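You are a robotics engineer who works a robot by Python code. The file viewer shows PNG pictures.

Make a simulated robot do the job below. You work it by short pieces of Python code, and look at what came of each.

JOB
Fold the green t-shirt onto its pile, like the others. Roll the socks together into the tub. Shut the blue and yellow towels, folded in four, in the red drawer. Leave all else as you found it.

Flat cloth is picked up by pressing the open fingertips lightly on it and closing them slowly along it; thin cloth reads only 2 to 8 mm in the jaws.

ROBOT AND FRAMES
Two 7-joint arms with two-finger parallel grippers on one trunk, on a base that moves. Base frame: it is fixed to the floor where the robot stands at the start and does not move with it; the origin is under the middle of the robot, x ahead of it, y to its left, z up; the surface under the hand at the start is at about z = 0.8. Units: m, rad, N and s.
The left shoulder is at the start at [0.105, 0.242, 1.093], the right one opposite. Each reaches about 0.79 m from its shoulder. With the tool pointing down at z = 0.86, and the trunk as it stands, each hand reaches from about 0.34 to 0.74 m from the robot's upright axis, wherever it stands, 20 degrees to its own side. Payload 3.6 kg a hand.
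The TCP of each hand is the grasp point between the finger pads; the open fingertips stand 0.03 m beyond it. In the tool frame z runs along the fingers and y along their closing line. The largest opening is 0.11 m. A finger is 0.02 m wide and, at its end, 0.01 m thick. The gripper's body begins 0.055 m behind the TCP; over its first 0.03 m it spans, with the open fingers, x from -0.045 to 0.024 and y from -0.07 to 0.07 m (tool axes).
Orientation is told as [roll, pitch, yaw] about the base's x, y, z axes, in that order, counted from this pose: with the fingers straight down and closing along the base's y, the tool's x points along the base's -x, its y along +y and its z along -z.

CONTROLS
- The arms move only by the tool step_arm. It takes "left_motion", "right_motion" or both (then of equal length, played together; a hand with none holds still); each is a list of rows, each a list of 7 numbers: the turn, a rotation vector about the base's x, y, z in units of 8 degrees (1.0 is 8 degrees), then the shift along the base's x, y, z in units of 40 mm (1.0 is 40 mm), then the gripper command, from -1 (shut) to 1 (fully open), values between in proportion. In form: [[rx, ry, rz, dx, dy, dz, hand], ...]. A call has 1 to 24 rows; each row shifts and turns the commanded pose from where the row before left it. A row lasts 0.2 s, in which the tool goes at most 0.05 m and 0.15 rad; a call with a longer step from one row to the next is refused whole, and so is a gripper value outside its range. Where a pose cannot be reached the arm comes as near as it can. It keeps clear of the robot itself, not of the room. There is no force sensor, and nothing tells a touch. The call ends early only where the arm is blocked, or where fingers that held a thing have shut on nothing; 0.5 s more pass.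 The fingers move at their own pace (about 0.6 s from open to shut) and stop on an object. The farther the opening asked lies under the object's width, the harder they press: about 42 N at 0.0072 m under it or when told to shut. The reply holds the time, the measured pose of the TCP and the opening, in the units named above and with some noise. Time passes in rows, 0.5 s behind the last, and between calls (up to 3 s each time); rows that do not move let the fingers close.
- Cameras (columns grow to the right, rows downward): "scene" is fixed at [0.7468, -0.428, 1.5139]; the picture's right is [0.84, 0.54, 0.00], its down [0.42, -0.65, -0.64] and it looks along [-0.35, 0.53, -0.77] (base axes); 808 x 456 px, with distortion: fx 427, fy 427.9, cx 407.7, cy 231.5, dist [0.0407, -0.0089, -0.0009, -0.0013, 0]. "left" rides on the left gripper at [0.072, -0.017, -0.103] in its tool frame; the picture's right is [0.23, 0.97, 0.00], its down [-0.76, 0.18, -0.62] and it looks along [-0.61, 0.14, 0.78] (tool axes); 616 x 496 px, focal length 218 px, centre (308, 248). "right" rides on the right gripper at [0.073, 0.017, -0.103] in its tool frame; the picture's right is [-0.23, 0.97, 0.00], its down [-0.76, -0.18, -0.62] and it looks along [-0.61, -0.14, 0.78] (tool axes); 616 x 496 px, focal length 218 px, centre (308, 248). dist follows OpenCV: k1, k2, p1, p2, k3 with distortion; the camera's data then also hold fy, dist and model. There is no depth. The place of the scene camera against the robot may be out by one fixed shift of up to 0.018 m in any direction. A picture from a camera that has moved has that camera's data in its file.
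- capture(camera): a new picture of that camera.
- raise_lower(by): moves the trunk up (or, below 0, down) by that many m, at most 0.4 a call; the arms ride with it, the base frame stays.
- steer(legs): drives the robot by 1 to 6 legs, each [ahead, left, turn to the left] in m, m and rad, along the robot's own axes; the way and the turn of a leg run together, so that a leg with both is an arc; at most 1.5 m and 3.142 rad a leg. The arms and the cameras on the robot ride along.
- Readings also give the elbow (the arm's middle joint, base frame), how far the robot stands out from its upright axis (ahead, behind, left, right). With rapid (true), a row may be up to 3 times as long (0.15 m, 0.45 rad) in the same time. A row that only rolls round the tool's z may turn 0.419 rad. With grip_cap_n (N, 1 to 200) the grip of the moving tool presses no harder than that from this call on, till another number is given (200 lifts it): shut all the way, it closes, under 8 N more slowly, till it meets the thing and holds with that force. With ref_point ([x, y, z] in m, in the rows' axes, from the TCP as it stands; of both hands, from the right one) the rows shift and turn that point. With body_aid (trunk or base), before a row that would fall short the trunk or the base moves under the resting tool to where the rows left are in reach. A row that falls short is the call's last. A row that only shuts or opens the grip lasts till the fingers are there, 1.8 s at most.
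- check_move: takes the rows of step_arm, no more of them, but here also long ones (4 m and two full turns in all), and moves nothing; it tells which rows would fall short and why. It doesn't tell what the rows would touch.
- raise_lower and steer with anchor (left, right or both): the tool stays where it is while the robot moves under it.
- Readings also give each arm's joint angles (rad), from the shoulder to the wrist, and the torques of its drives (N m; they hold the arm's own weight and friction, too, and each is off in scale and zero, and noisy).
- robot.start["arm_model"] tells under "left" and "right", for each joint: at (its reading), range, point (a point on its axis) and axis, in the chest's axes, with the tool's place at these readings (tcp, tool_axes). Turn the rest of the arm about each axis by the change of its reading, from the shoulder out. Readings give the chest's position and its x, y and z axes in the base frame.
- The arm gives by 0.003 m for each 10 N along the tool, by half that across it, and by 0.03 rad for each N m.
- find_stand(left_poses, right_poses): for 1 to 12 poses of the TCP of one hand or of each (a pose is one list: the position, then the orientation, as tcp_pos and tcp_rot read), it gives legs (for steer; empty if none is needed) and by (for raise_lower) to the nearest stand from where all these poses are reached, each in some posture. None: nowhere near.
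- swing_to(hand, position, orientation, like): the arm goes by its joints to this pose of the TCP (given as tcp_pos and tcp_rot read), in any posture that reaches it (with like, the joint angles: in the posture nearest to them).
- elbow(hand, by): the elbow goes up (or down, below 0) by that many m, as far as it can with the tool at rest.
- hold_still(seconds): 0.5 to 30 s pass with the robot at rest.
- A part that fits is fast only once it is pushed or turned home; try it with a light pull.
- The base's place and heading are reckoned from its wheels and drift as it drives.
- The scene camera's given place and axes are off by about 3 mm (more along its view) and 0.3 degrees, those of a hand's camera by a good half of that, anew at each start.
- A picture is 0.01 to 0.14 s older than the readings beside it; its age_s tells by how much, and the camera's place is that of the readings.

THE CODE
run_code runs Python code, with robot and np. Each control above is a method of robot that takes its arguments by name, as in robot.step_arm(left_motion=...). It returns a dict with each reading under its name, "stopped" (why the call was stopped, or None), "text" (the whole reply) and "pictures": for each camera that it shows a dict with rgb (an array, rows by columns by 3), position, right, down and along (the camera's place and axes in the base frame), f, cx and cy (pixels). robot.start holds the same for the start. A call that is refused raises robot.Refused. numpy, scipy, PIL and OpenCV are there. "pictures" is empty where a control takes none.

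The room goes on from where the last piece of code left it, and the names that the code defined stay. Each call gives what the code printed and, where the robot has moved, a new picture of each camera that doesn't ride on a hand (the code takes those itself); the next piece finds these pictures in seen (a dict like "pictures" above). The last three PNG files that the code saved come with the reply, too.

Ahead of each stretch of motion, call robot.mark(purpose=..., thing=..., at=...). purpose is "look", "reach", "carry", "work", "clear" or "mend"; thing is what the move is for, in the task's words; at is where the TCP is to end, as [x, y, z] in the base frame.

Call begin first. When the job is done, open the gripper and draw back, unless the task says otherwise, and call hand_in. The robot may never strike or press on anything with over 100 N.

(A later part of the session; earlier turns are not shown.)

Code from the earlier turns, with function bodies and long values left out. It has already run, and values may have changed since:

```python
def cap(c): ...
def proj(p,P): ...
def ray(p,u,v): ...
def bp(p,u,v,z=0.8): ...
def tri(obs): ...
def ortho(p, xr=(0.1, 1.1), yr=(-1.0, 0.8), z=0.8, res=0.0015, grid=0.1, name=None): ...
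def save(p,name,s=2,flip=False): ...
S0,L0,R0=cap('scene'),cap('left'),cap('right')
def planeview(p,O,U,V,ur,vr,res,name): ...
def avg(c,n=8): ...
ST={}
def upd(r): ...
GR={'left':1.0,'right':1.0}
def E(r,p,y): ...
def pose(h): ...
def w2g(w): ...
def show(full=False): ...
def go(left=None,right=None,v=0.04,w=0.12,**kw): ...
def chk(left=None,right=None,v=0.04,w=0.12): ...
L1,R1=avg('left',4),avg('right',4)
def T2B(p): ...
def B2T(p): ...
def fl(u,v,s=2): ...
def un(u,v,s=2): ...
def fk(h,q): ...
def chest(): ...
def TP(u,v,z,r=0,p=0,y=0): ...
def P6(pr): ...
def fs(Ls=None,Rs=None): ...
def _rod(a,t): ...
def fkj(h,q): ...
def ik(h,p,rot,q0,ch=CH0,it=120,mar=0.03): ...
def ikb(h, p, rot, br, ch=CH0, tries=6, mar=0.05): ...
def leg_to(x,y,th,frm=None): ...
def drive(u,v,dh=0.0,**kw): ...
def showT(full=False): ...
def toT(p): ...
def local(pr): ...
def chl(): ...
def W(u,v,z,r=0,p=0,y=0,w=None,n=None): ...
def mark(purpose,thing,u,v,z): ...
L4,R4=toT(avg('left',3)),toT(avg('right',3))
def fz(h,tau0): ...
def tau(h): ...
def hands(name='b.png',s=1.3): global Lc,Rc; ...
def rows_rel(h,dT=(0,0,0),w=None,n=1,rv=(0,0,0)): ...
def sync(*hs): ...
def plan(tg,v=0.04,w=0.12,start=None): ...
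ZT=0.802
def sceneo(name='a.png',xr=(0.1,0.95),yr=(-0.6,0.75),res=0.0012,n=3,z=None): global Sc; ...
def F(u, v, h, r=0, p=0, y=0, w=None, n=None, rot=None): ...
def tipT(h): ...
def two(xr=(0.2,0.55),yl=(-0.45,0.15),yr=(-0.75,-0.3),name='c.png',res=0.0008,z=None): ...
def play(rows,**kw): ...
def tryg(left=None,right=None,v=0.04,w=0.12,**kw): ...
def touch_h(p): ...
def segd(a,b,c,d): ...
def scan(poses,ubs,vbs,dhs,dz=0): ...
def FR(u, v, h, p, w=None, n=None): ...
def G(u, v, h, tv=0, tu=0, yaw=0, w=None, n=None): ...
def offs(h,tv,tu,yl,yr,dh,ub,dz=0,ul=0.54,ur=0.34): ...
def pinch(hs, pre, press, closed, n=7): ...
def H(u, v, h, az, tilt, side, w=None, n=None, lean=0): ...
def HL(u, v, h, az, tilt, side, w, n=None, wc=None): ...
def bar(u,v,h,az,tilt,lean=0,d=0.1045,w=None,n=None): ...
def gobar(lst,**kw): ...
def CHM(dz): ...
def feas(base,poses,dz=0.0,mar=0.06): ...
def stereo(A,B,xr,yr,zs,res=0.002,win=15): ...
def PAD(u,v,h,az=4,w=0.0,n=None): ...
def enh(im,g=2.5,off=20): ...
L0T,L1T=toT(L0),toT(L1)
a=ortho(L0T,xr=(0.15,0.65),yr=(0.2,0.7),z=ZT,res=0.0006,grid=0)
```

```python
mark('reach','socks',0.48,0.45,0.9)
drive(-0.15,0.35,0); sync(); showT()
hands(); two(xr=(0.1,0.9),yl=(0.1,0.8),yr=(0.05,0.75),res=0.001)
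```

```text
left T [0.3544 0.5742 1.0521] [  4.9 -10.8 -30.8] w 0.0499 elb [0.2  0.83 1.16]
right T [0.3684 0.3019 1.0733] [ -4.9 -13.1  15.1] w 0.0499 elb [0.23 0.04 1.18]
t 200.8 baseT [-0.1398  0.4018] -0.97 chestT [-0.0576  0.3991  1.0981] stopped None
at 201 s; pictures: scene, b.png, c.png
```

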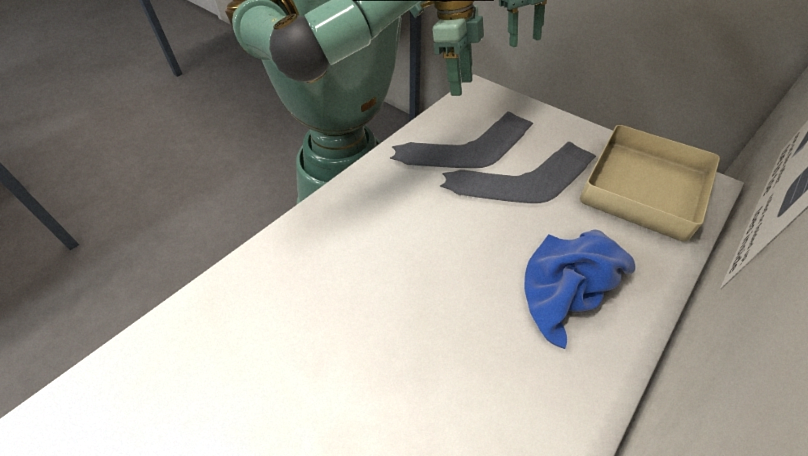

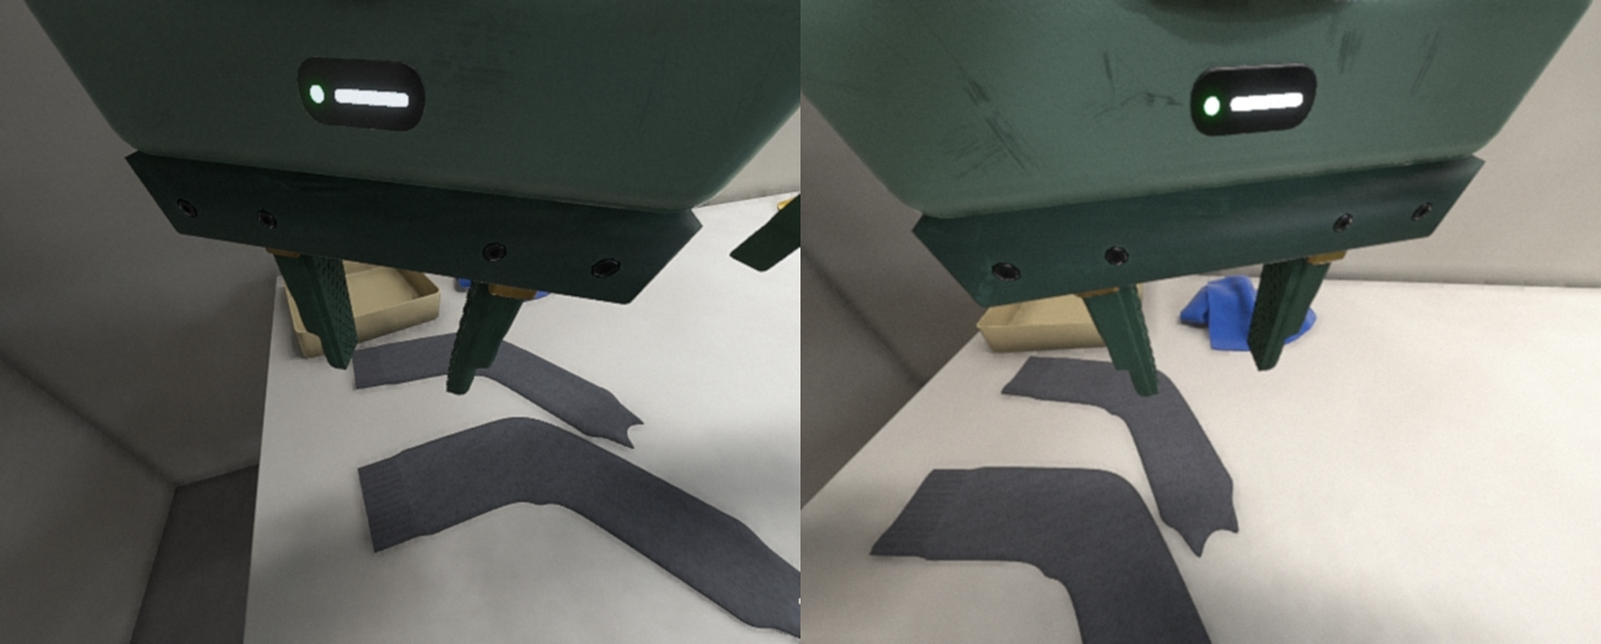

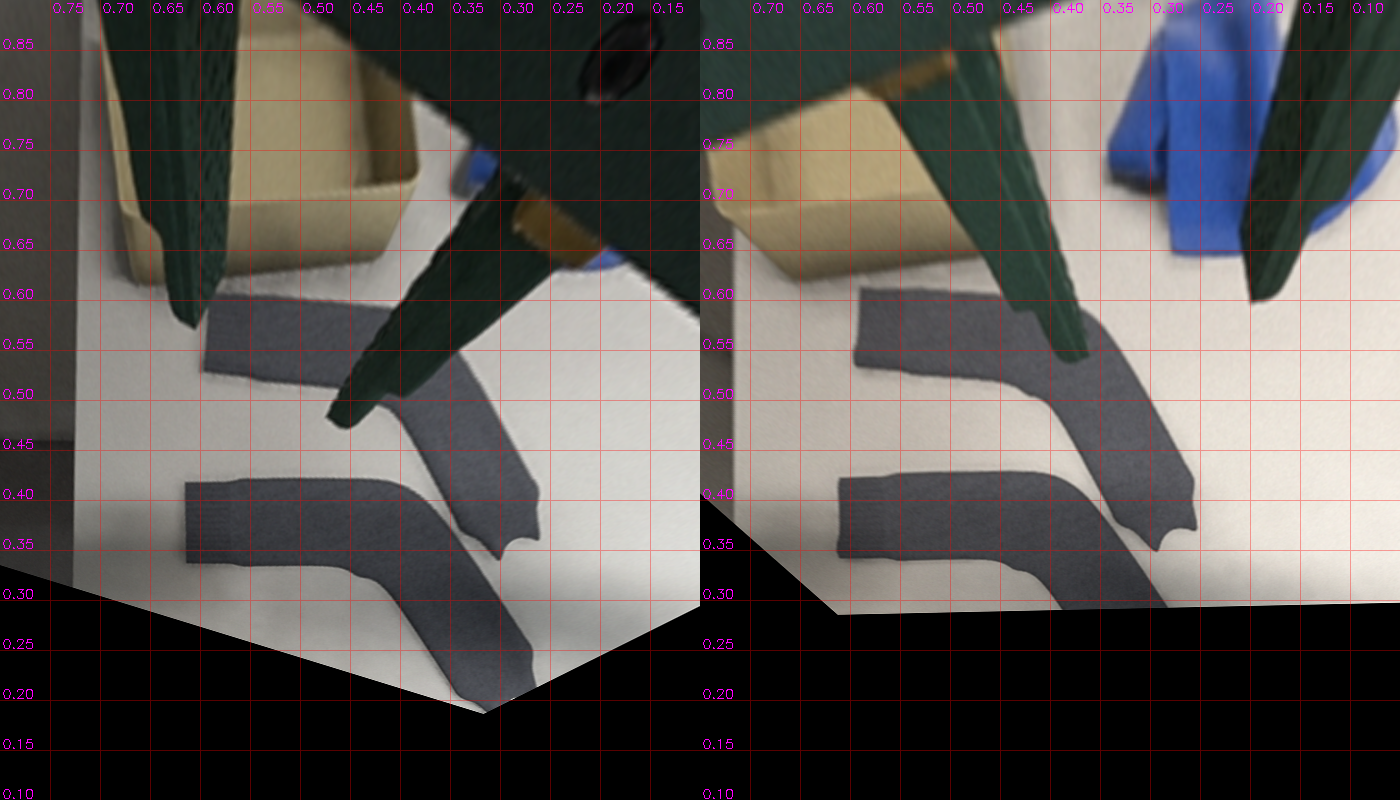

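```python
mark('reach','socks',0.48,0.43,0.835)
def FL(u,v,h,w,n=None): return F(u,v,h+touch_h(12),0,-12,-7,w,n)
ok=pinch(['left','right'],{'left':[F(0.55,0.567,0.09,0,-12,-10,0.036),FL(0.566,0.567,0.015,0.036)],'right':[F(0.39,0.295,0.09,0,-3,-52,0.036),F(0.397,0.2937,0.015,0,0,-61,0.036)]},
  {'left':FL(0.566,0.567,-0.001,0.036,4),'right':F(0.397,0.2937,-0.002,0,0,-61,0.036,4)},None)
showT(); hands()
```

```text
press {'left': (array([ 0.7, -0. ,  5.7]), array([0.5656, 0.5665, 0.0048])), 'right': (array([-0.4, -2.3,  8.8]), array([0.3972, 0.2939, 0.0012]))}
left T [0.5593 0.5673 0.8381] [  0.1 -12.2  -7.3] w 0.0357 elb [0.27 0.71 1.03]
right T [0.397  0.2939 0.8352] [  0.3  -0.1 -61. ] w 0.0357 elb [0.25 0.05 1.07]
t 204.9 baseT [-0.1398  0.4016] -0.97 chestT [-0.0584  0.399   1.0983] stopped None
at 205 s; pictures: scene, b.png
```

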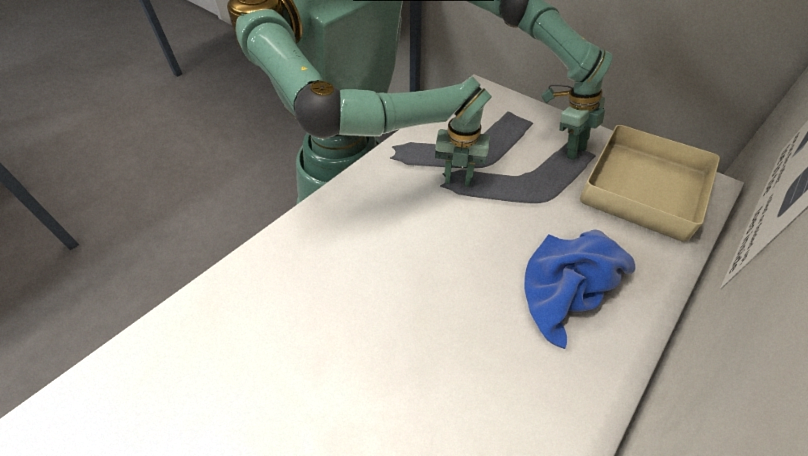

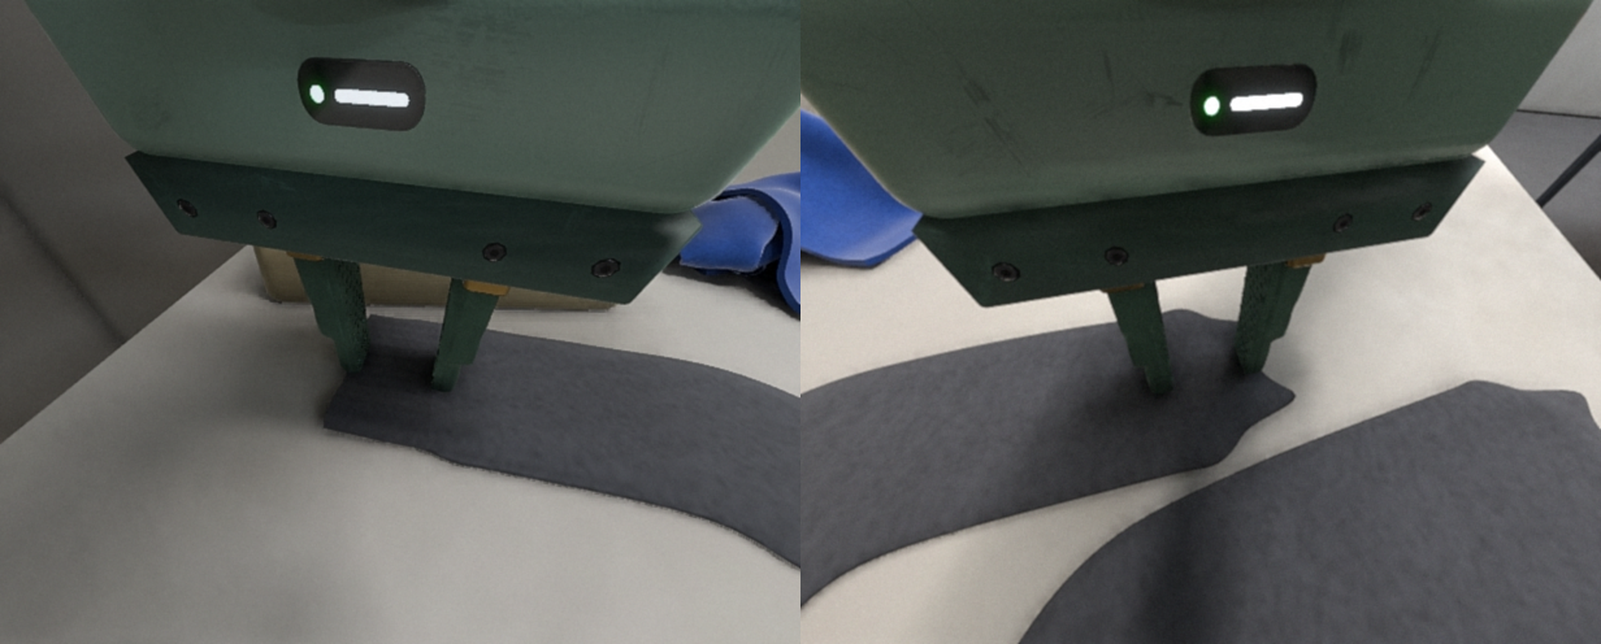

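```python
mark('carry','socks',0.44,0.43,0.96)
go(left=[FL(0.564,0.552,-0.002,0.0,7),(None,None,None,2)],right=[F(0.41,0.301,-0.002,0,0,-61,0.0,7),(None,None,None,2)])
showT(); hands('a.png')
if min(ST['left_width'],ST['right_width'])>0.0015:
    tryg(left=[F(0.562,0.553,0.04,0,-12,-7),F(0.535,0.55,0.125,0,-10,-5)],right=[F(0.41,0.301,0.04,0,0,-61),F(0.385,0.296,0.125,0,0,-58)],v=0.025); showT(); hands()
```

```text
left T [0.5577 0.5533 0.8381] [  0.  -12.2  -7. ] w 0.0047 elb [0.27 0.7  1.03]
right T [0.4095 0.3013 0.8354] [  0.3  -0.  -61.2] w 0.0037 elb [0.25 0.06 1.07]
t 206.8 baseT [-0.1399  0.4016] -0.97 chestT [-0.0587  0.3993  1.098 ] stopped None
left T [0.5308 0.5509 0.9585] [ -0.  -10.   -5.2] w 0.0047 elb [0.27 0.73 1.09]
right T [0.385  0.2961 0.9584] [  0.    0.  -57.9] w 0.0037 elb [0.24 0.04 1.15]
t 208.6 baseT [-0.1398  0.4017] -0.97 chestT [-0.0568  0.3994  1.0981] stopped None
at 209 s; pictures: scene, a.png, b.png
```

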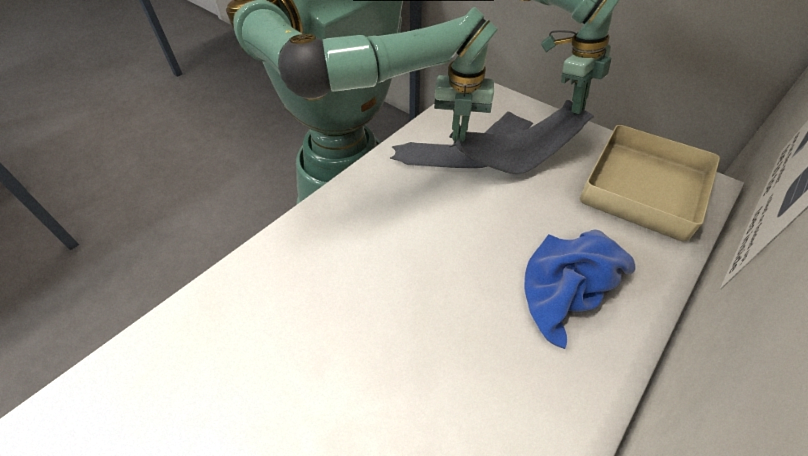

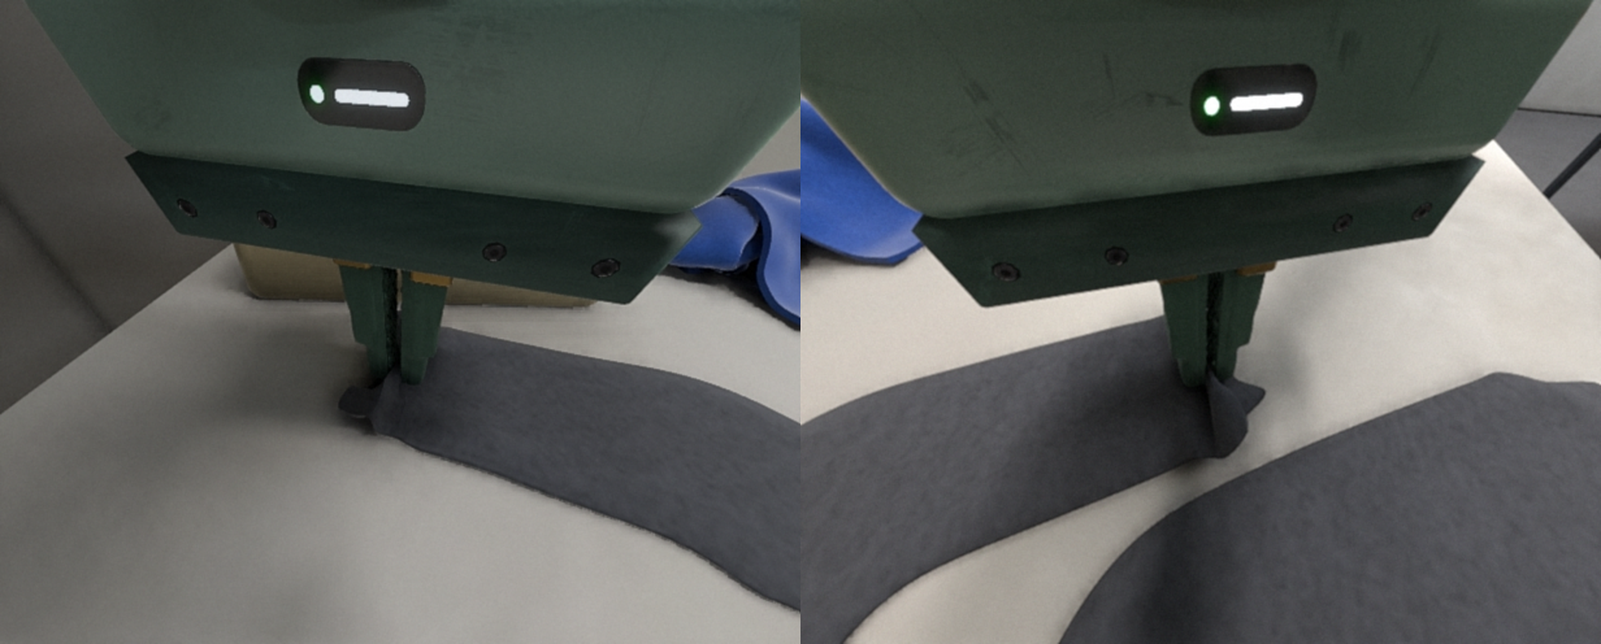

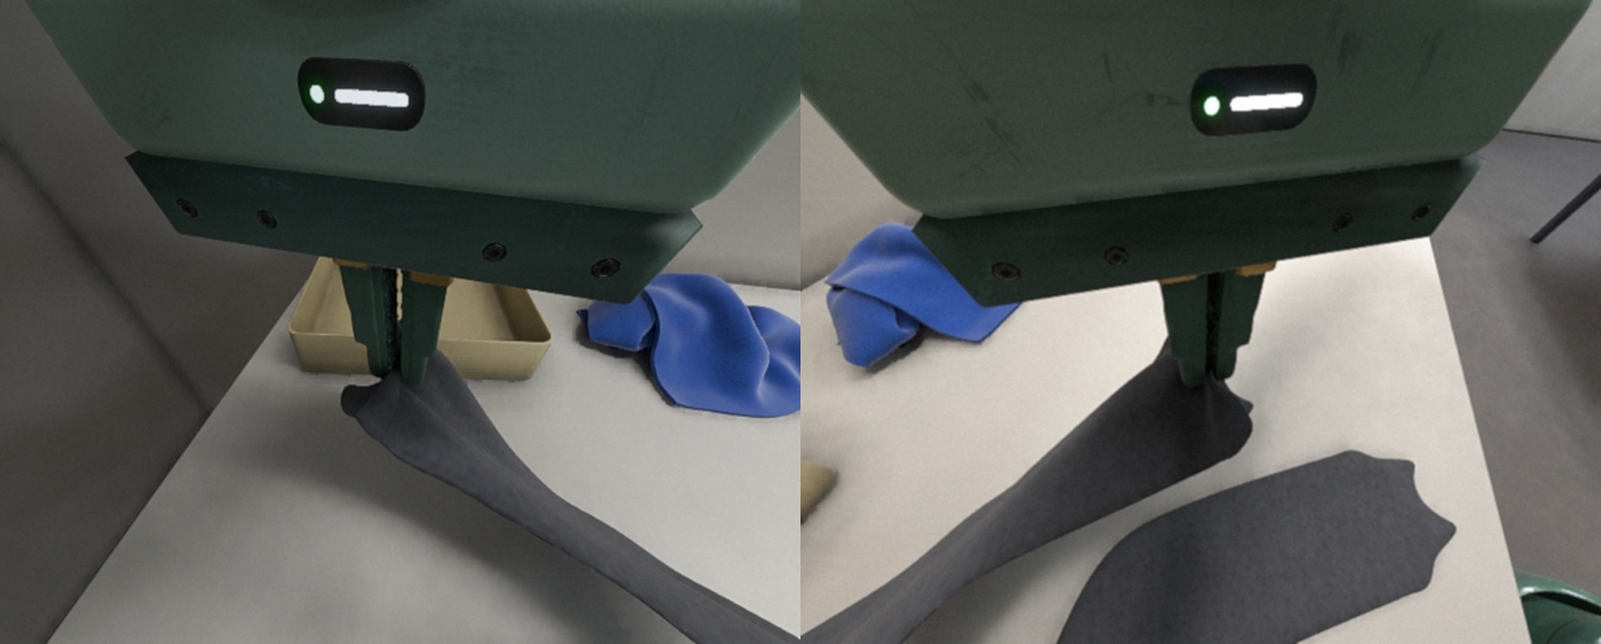

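```python
mark('carry','socks',0.314,0.437,0.85)
nn=np.array([0.9,-0.434])
def SK(o,h,pl=-3):
    a=np.array([0.378,0.570])+o*nn; b=np.array([0.25,0.304])+o*nn
    return F(*a,h,0,pl,-1),F(*b,h,0,0,-55)
gobar([SK(0.08,0.125,-6),SK(0.075,0.10,-5),SK(0.05,0.075),SK(0.02,0.04),SK(0.0,0.015,0)],v=0.02); showT(); hands(); sceneo(xr=(0.1,0.7),yr=(0.15,0.75),res=0.0008);
```

```text
left T [0.3787 0.571  0.849 ] [-0.2  0.  -0.7] w 0.0047 elb [0.22 0.82 1.05]
right T [0.2508 0.3044 0.8487] [  0.    0.1 -55.1] w 0.0037 elb [0.24 0.03 1.14]
t 212.2 baseT [-0.1398  0.4017] -0.97 chestT [-0.0577  0.3992  1.099 ] stopped None
at 212 s; pictures: scene, b.png, a.png
```

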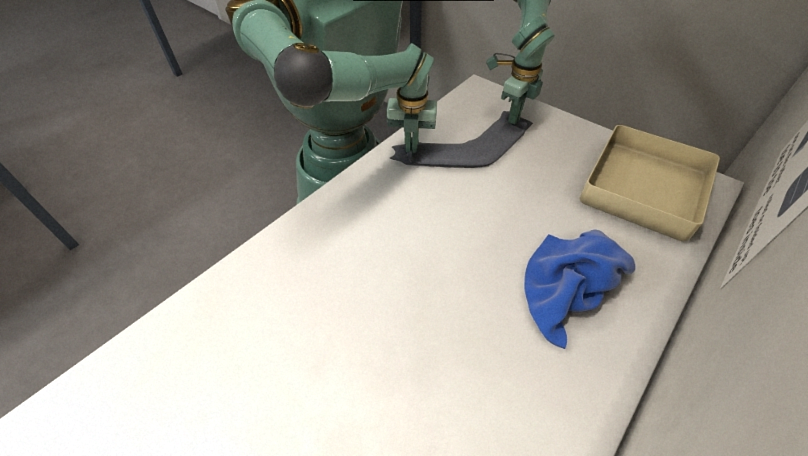

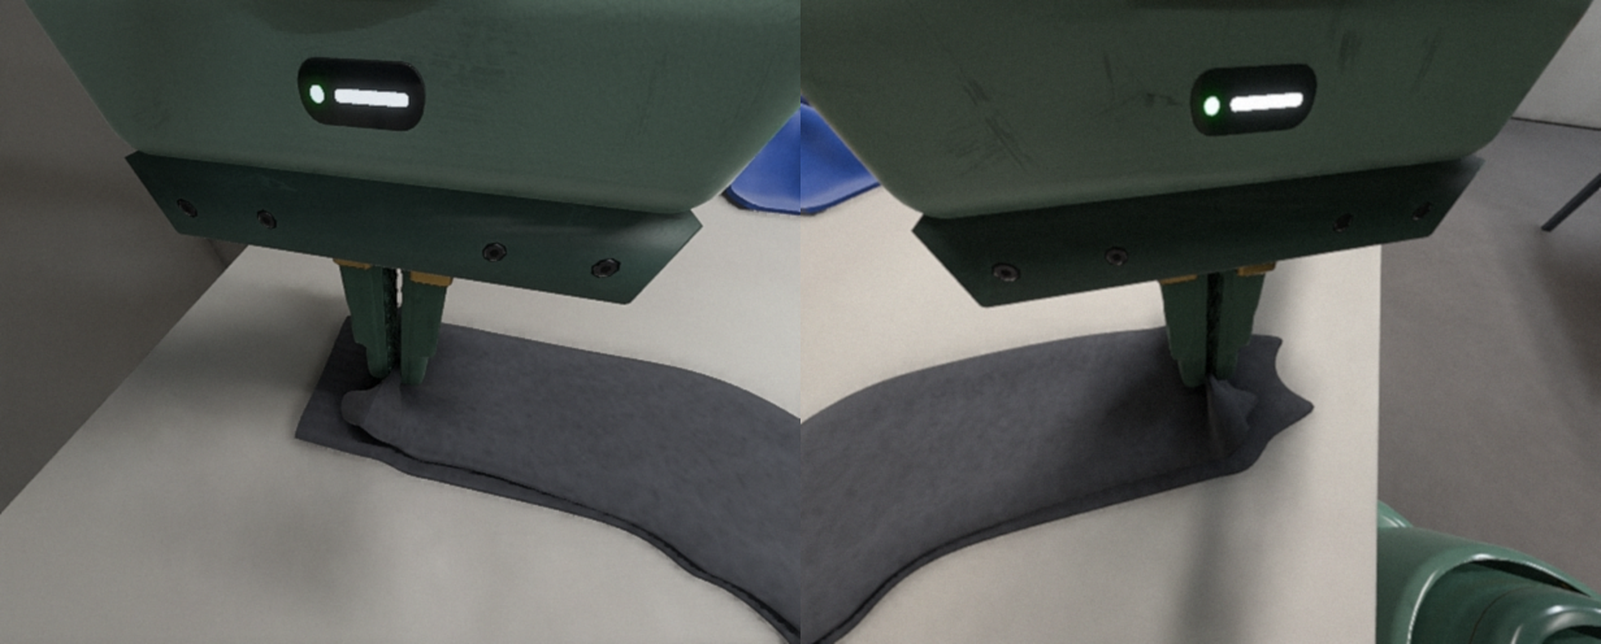

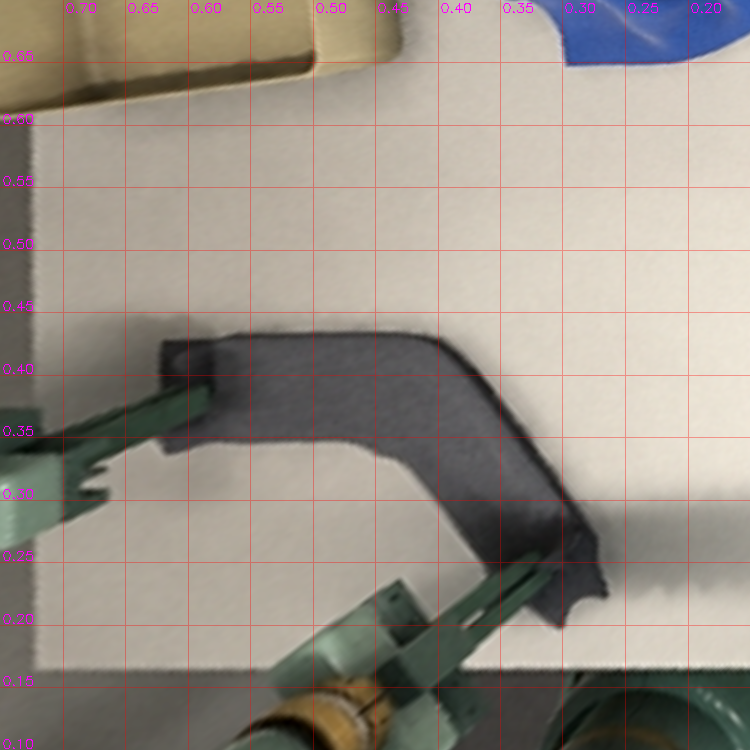

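```python
mark('clear','socks',0.314,0.437,0.88)
go(left=[F(0.378,0.585,0.013,0,0,-1,0.04,4),F(0.378,0.587,0.06,0,0,-1,0.04,2)],right=[F(0.238,0.2955,0.013,0,0,-55,0.04,4),F(0.237,0.295,0.05,0,0,-55,0.034,2)])
showT(True); hands()
T0=np.array([0.2035,0.2715]); dd=np.array([0.819,0.574])
def S1(s,h,tilt,w=None,n=None,side=1): return H(*(T0+s*dd),h,35,tilt,side,w,n)
b=(-0.14,0.40,-1)
for h in GR:
    print(h,[feas(b,{h:wp})[0] for wp in (S1(0.04,0,0),S1(0.1,0.04,-35),S1(0.135,0.025,-50),S1(0.135,0.025,-60),S1(0.09,0.0,15),H(0.38,0.52,0.04,90,-50,1),H(0.38,0.52,0.04,90,-60,1))])
chk(right=[S1(0.04,0,0),S1(0.1,0.04,-35),S1(0.135,0.025,-55)]);
```

```text
left T [0.3784 0.5875 0.8937] [-0.2  0.2 -0.7] w 0.0406 elb [0.22 0.83 1.07]
   q [1.724, 0.757, -1.485, 1.819, 2.162, -1.967, 1.712] tau [12.6, 0.73, 7.73, 0.64, -0.05, 0.04, -0.23]
right T [0.2379 0.2946 0.8837] [  0.1   0.3 -55.1] w 0.0335 elb [0.23 0.03 1.18]
   q [2.18, 0.494, -2.019, 2.246, 2.059, -1.372, 2.986] tau [12.15, -0.21, 6.14, -1.28, 0.24, 0.05, -0.05]
t 214.2 baseT [-0.1398  0.4016] -0.97 chestT [-0.0571  0.3994  1.0977] stopped None
left [True, True, True, True, True, True, True]
right [True, False, False, False, False, False, False]
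11 right hand would fall short: row 9, 10, 11 (row 9: joint 5, 7 at its end (1 is at the shoulder); short by 0.013 m and 0.105 rad; the last pose is in reach with the trunk moved by -0.1 m; with body_aid the robot looks for a place from which the rows are in reach)
at 214 s; pictures: scene, b.png
```

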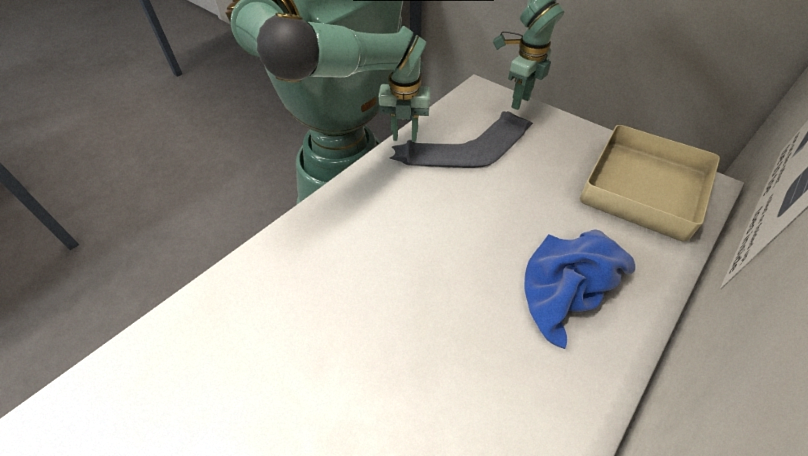

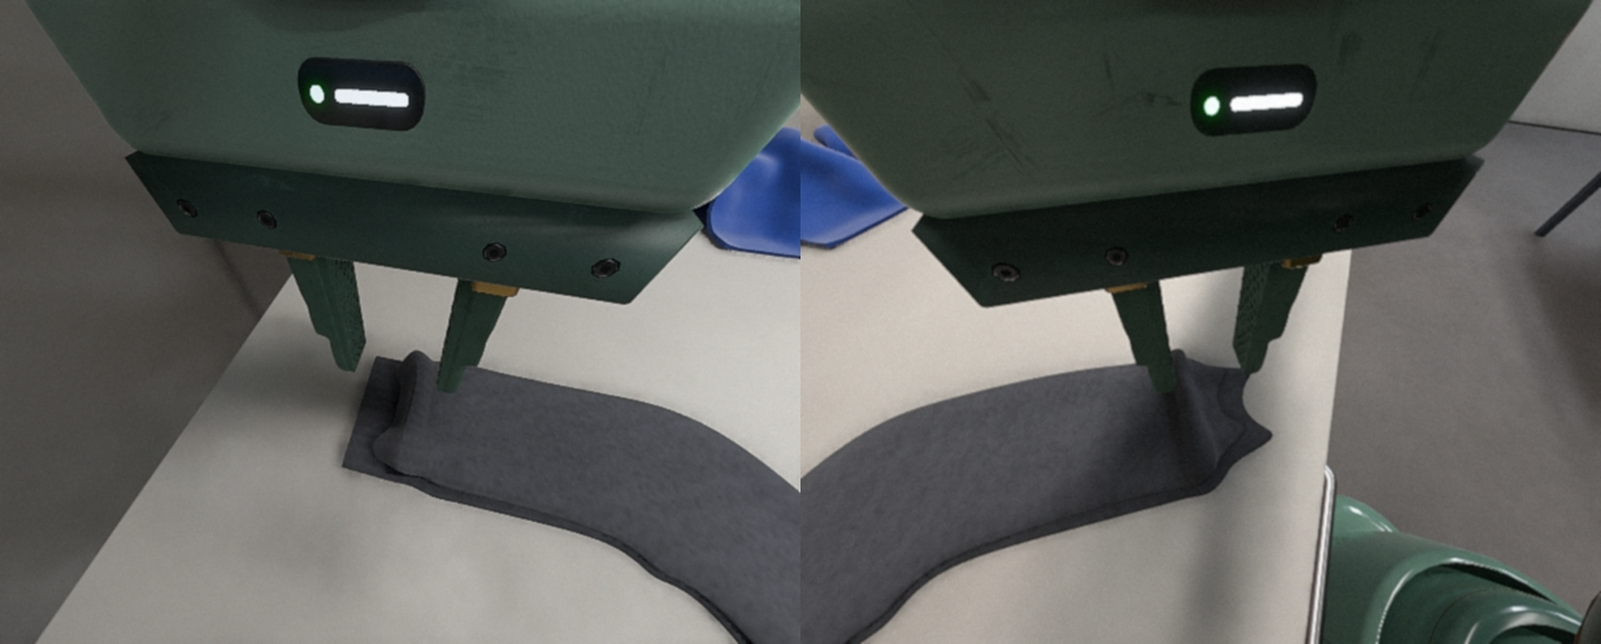

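```python
T0=np.array([0.198,0.276])
mark('reach','socks',0.237,0.303,0.84)
tryg(left=[F(0.33,0.48,0.08,0,0,-20),S1(0.048,0.055,0,0.04)],right=[F(0.28,0.16,0.11,0,-3,-15),G(0.36,0.06,0.15,10,8,35,w=0.045)],w=0.145)
showT(); hands(); two(xr=(0.12,0.5),yl=(0.2,0.5),yr=(0.15,0.55),res=0.0006)
```

```text
left T [0.2382 0.3051 0.8884] [  0.    0.3 -54.8] w 0.0406 elb [0.27 0.59 1.06]
right T [0.3567 0.0549 0.9832] [  3.8 -12.2  34.1] w 0.0434 elb [ 0.08 -0.13  1.13]
t 217.8 baseT [-0.1399  0.4016] -0.97 chestT [-0.0572  0.3992  1.0979] stopped None
at 218 s; pictures: scene, b.png, c.png
```

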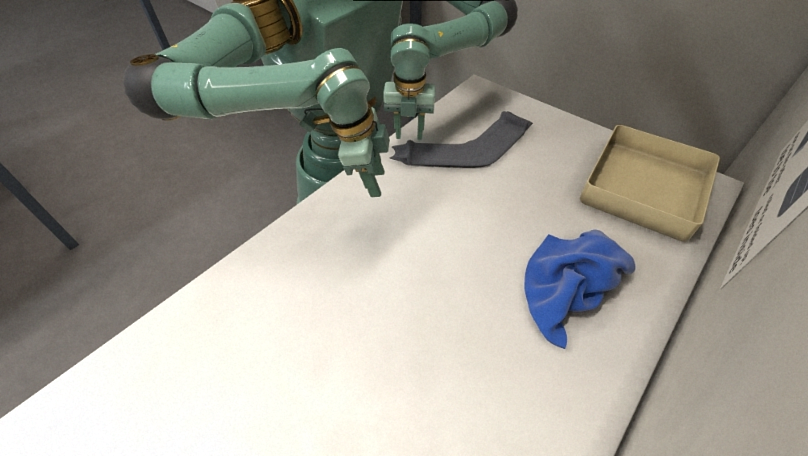

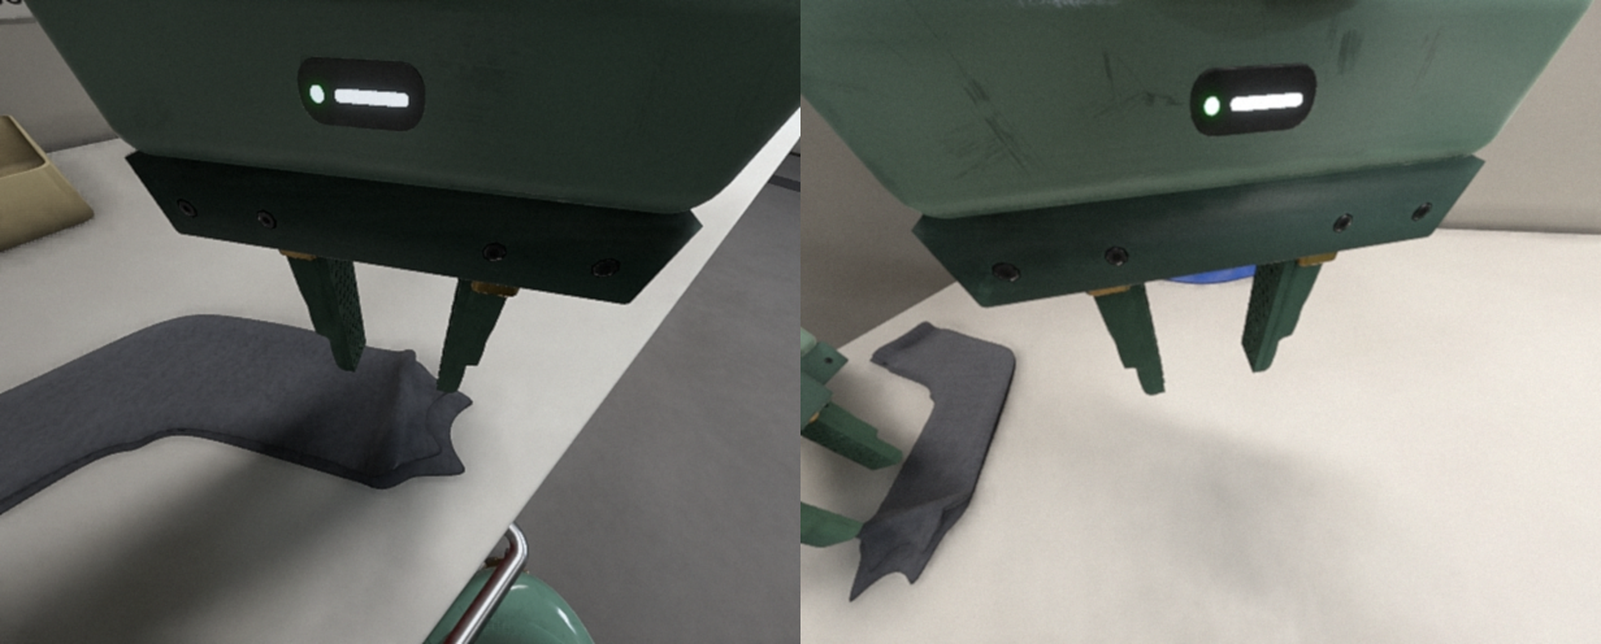

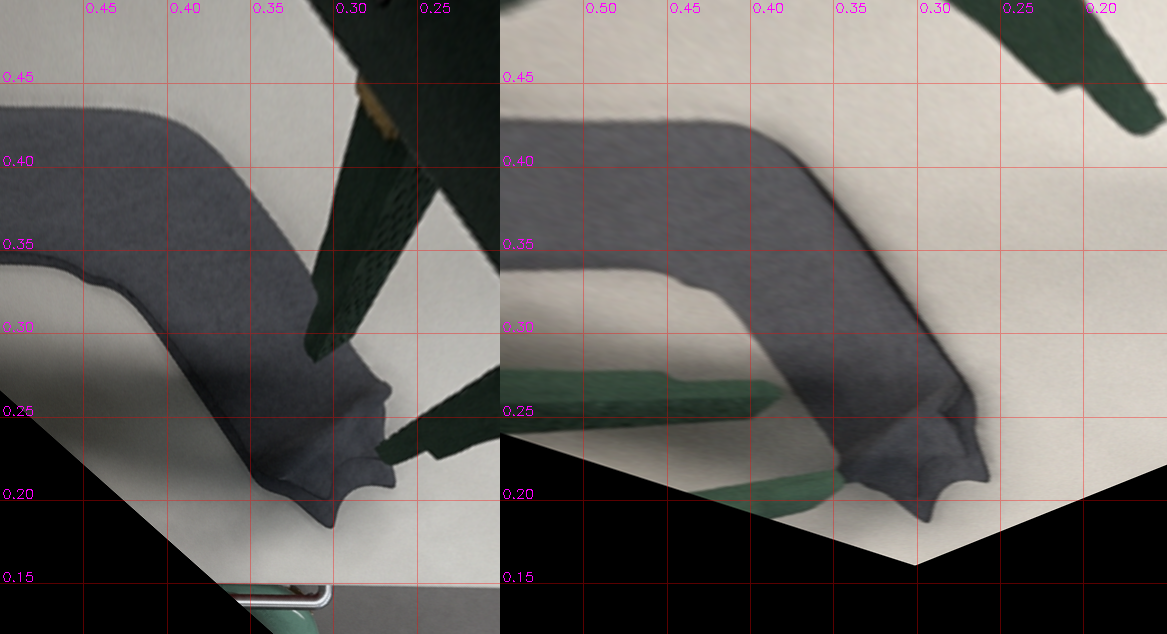

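```python
T0=np.array([0.196,0.282])
pinch(['left'],{'left':[S1(0.051,0.018,0,0.04)]},{'left':S1(0.051,-0.001,-2,0.04,4)},{'left':S1(0.066,-0.001,-2,0.0)})
hands('a.png')
mark('work','socks',0.335,0.38,0.85)
if ST['left_width']>0.003:
    tryg(left=[S1(0.075,0.025,-12),S1(0.105,0.048,-35),S1(0.14,0.032,-55)],v=0.015,w=0.1); showT(); hands(); sceneo('c.png',xr=(0.1,0.7),yr=(0.15,0.75),res=0.0008);
```

```text
press {'left': (array([0.1, 0.2, 8.2]), array([0.2387, 0.3126, 0.0021]))}
closed {'left': (array([-1. , -4.2,  6.4]), 0.0071)}
left T [0.3313 0.3778 0.8524] [-55.3  -0.2 -54.9] w 0.0062 elb [0.25 0.67 0.96]
right T [0.3564 0.0555 0.9829] [  3.8 -12.2  34.1] w 0.0434 elb [ 0.08 -0.13  1.13]
t 224.5 baseT [-0.1398  0.4016] -0.97 chestT [-0.0571  0.399   1.0976] stopped None
at 224 s; pictures: scene, a.png, b.png, c.png
```

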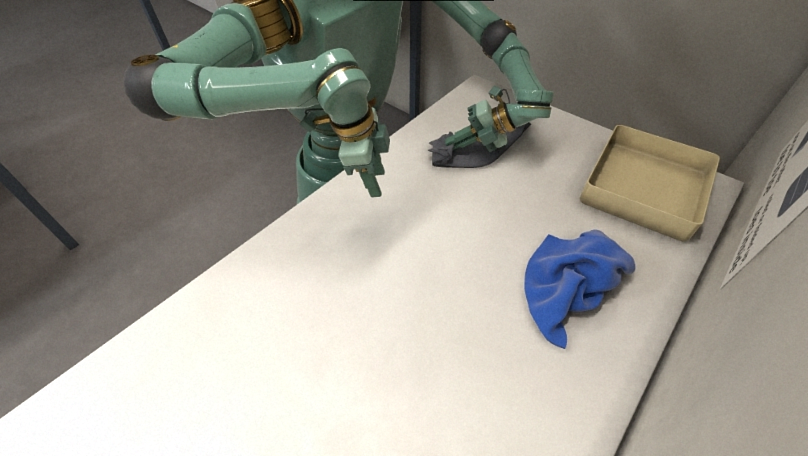

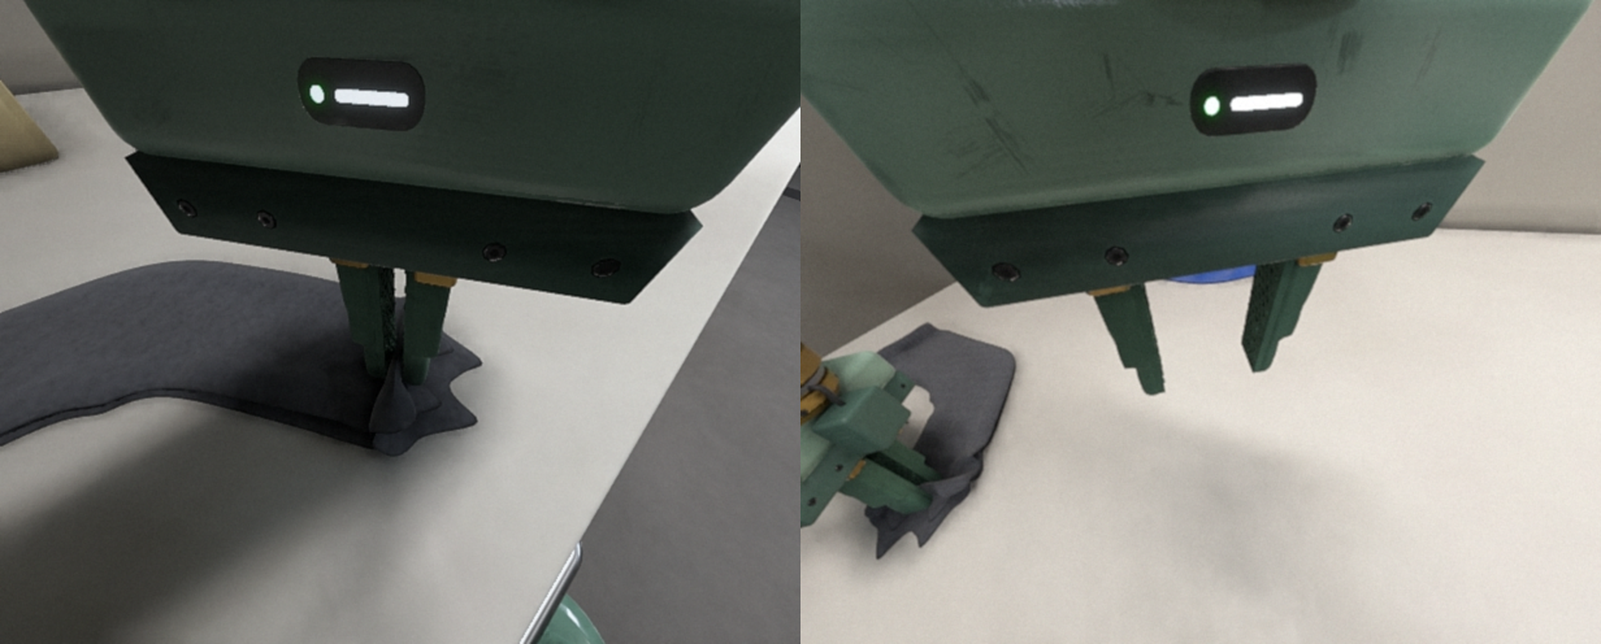

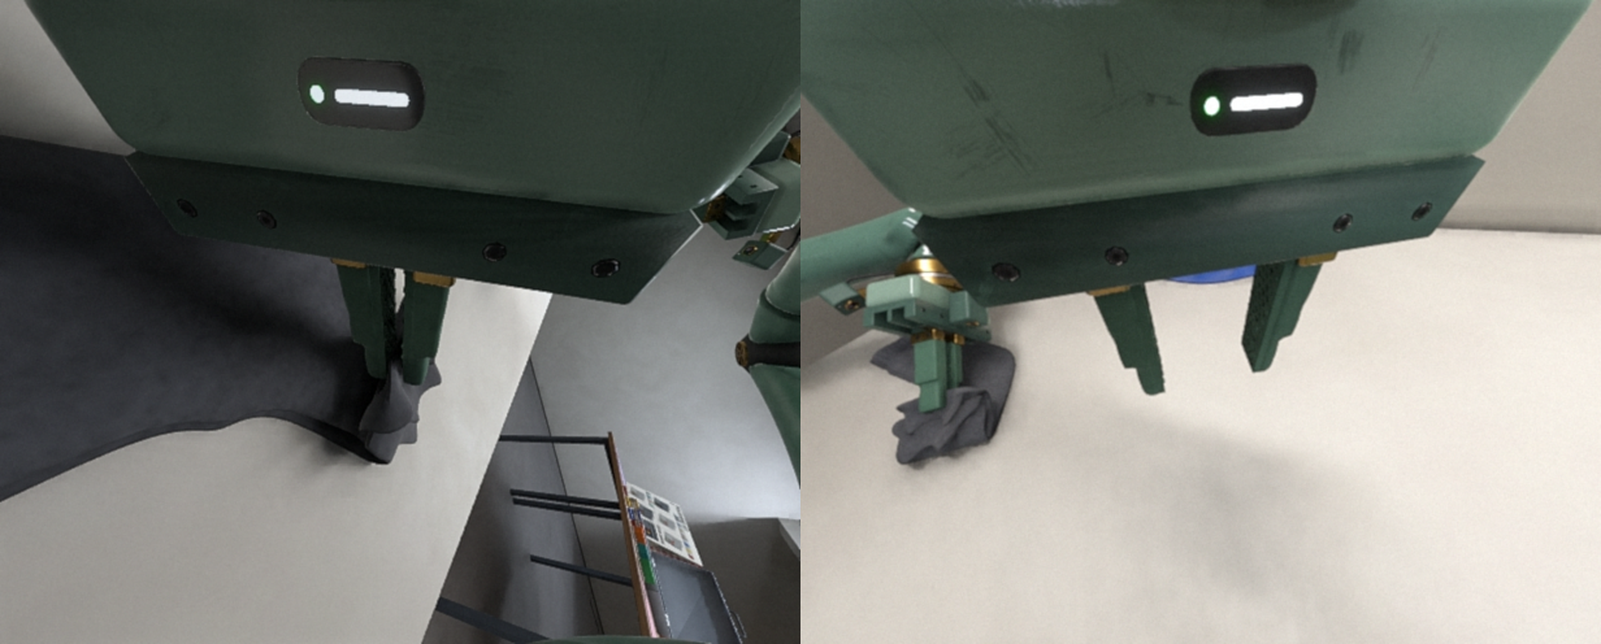

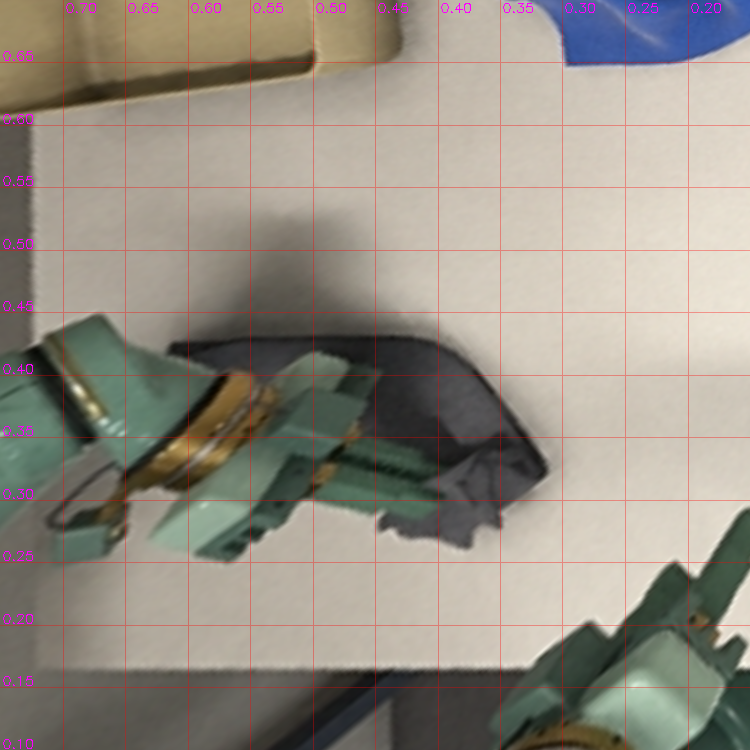

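```python
mark('clear','socks',0.30,0.355,0.90)
tryg(left=[S1(0.146,0.024,-55,None,1),S1(0.139,0.034,-55,0.03,3),S1(0.18,0.05,-52,0.034,3),S1(0.16,0.085,-25,0.045),S1(0.125,0.07,0,0.05)],v=0.03,w=0.145); showT(); hands(); sceneo('c.png',xr=(0.1,0.7),yr=(0.15,0.75),res=0.0008)
two(xr=(0.2,0.5),yl=(0.25,0.55),yr=(0.25,0.55),res=0.0005,name='a.png',z=ZT+0.01)
```

```text
left T [0.2997 0.355  0.9034] [ -0.1  -0.1 -55. ] w 0.0499 elb [0.28 0.64 1.06]
right T [0.3565 0.0556 0.9827] [  3.8 -12.1  34.1] w 0.0434 elb [ 0.08 -0.13  1.13]
t 228.0 baseT [-0.1398  0.4017] -0.97 chestT [-0.0574  0.3992  1.0985] stopped None
at 228 s; pictures: scene, b.png, c.png, a.png
```

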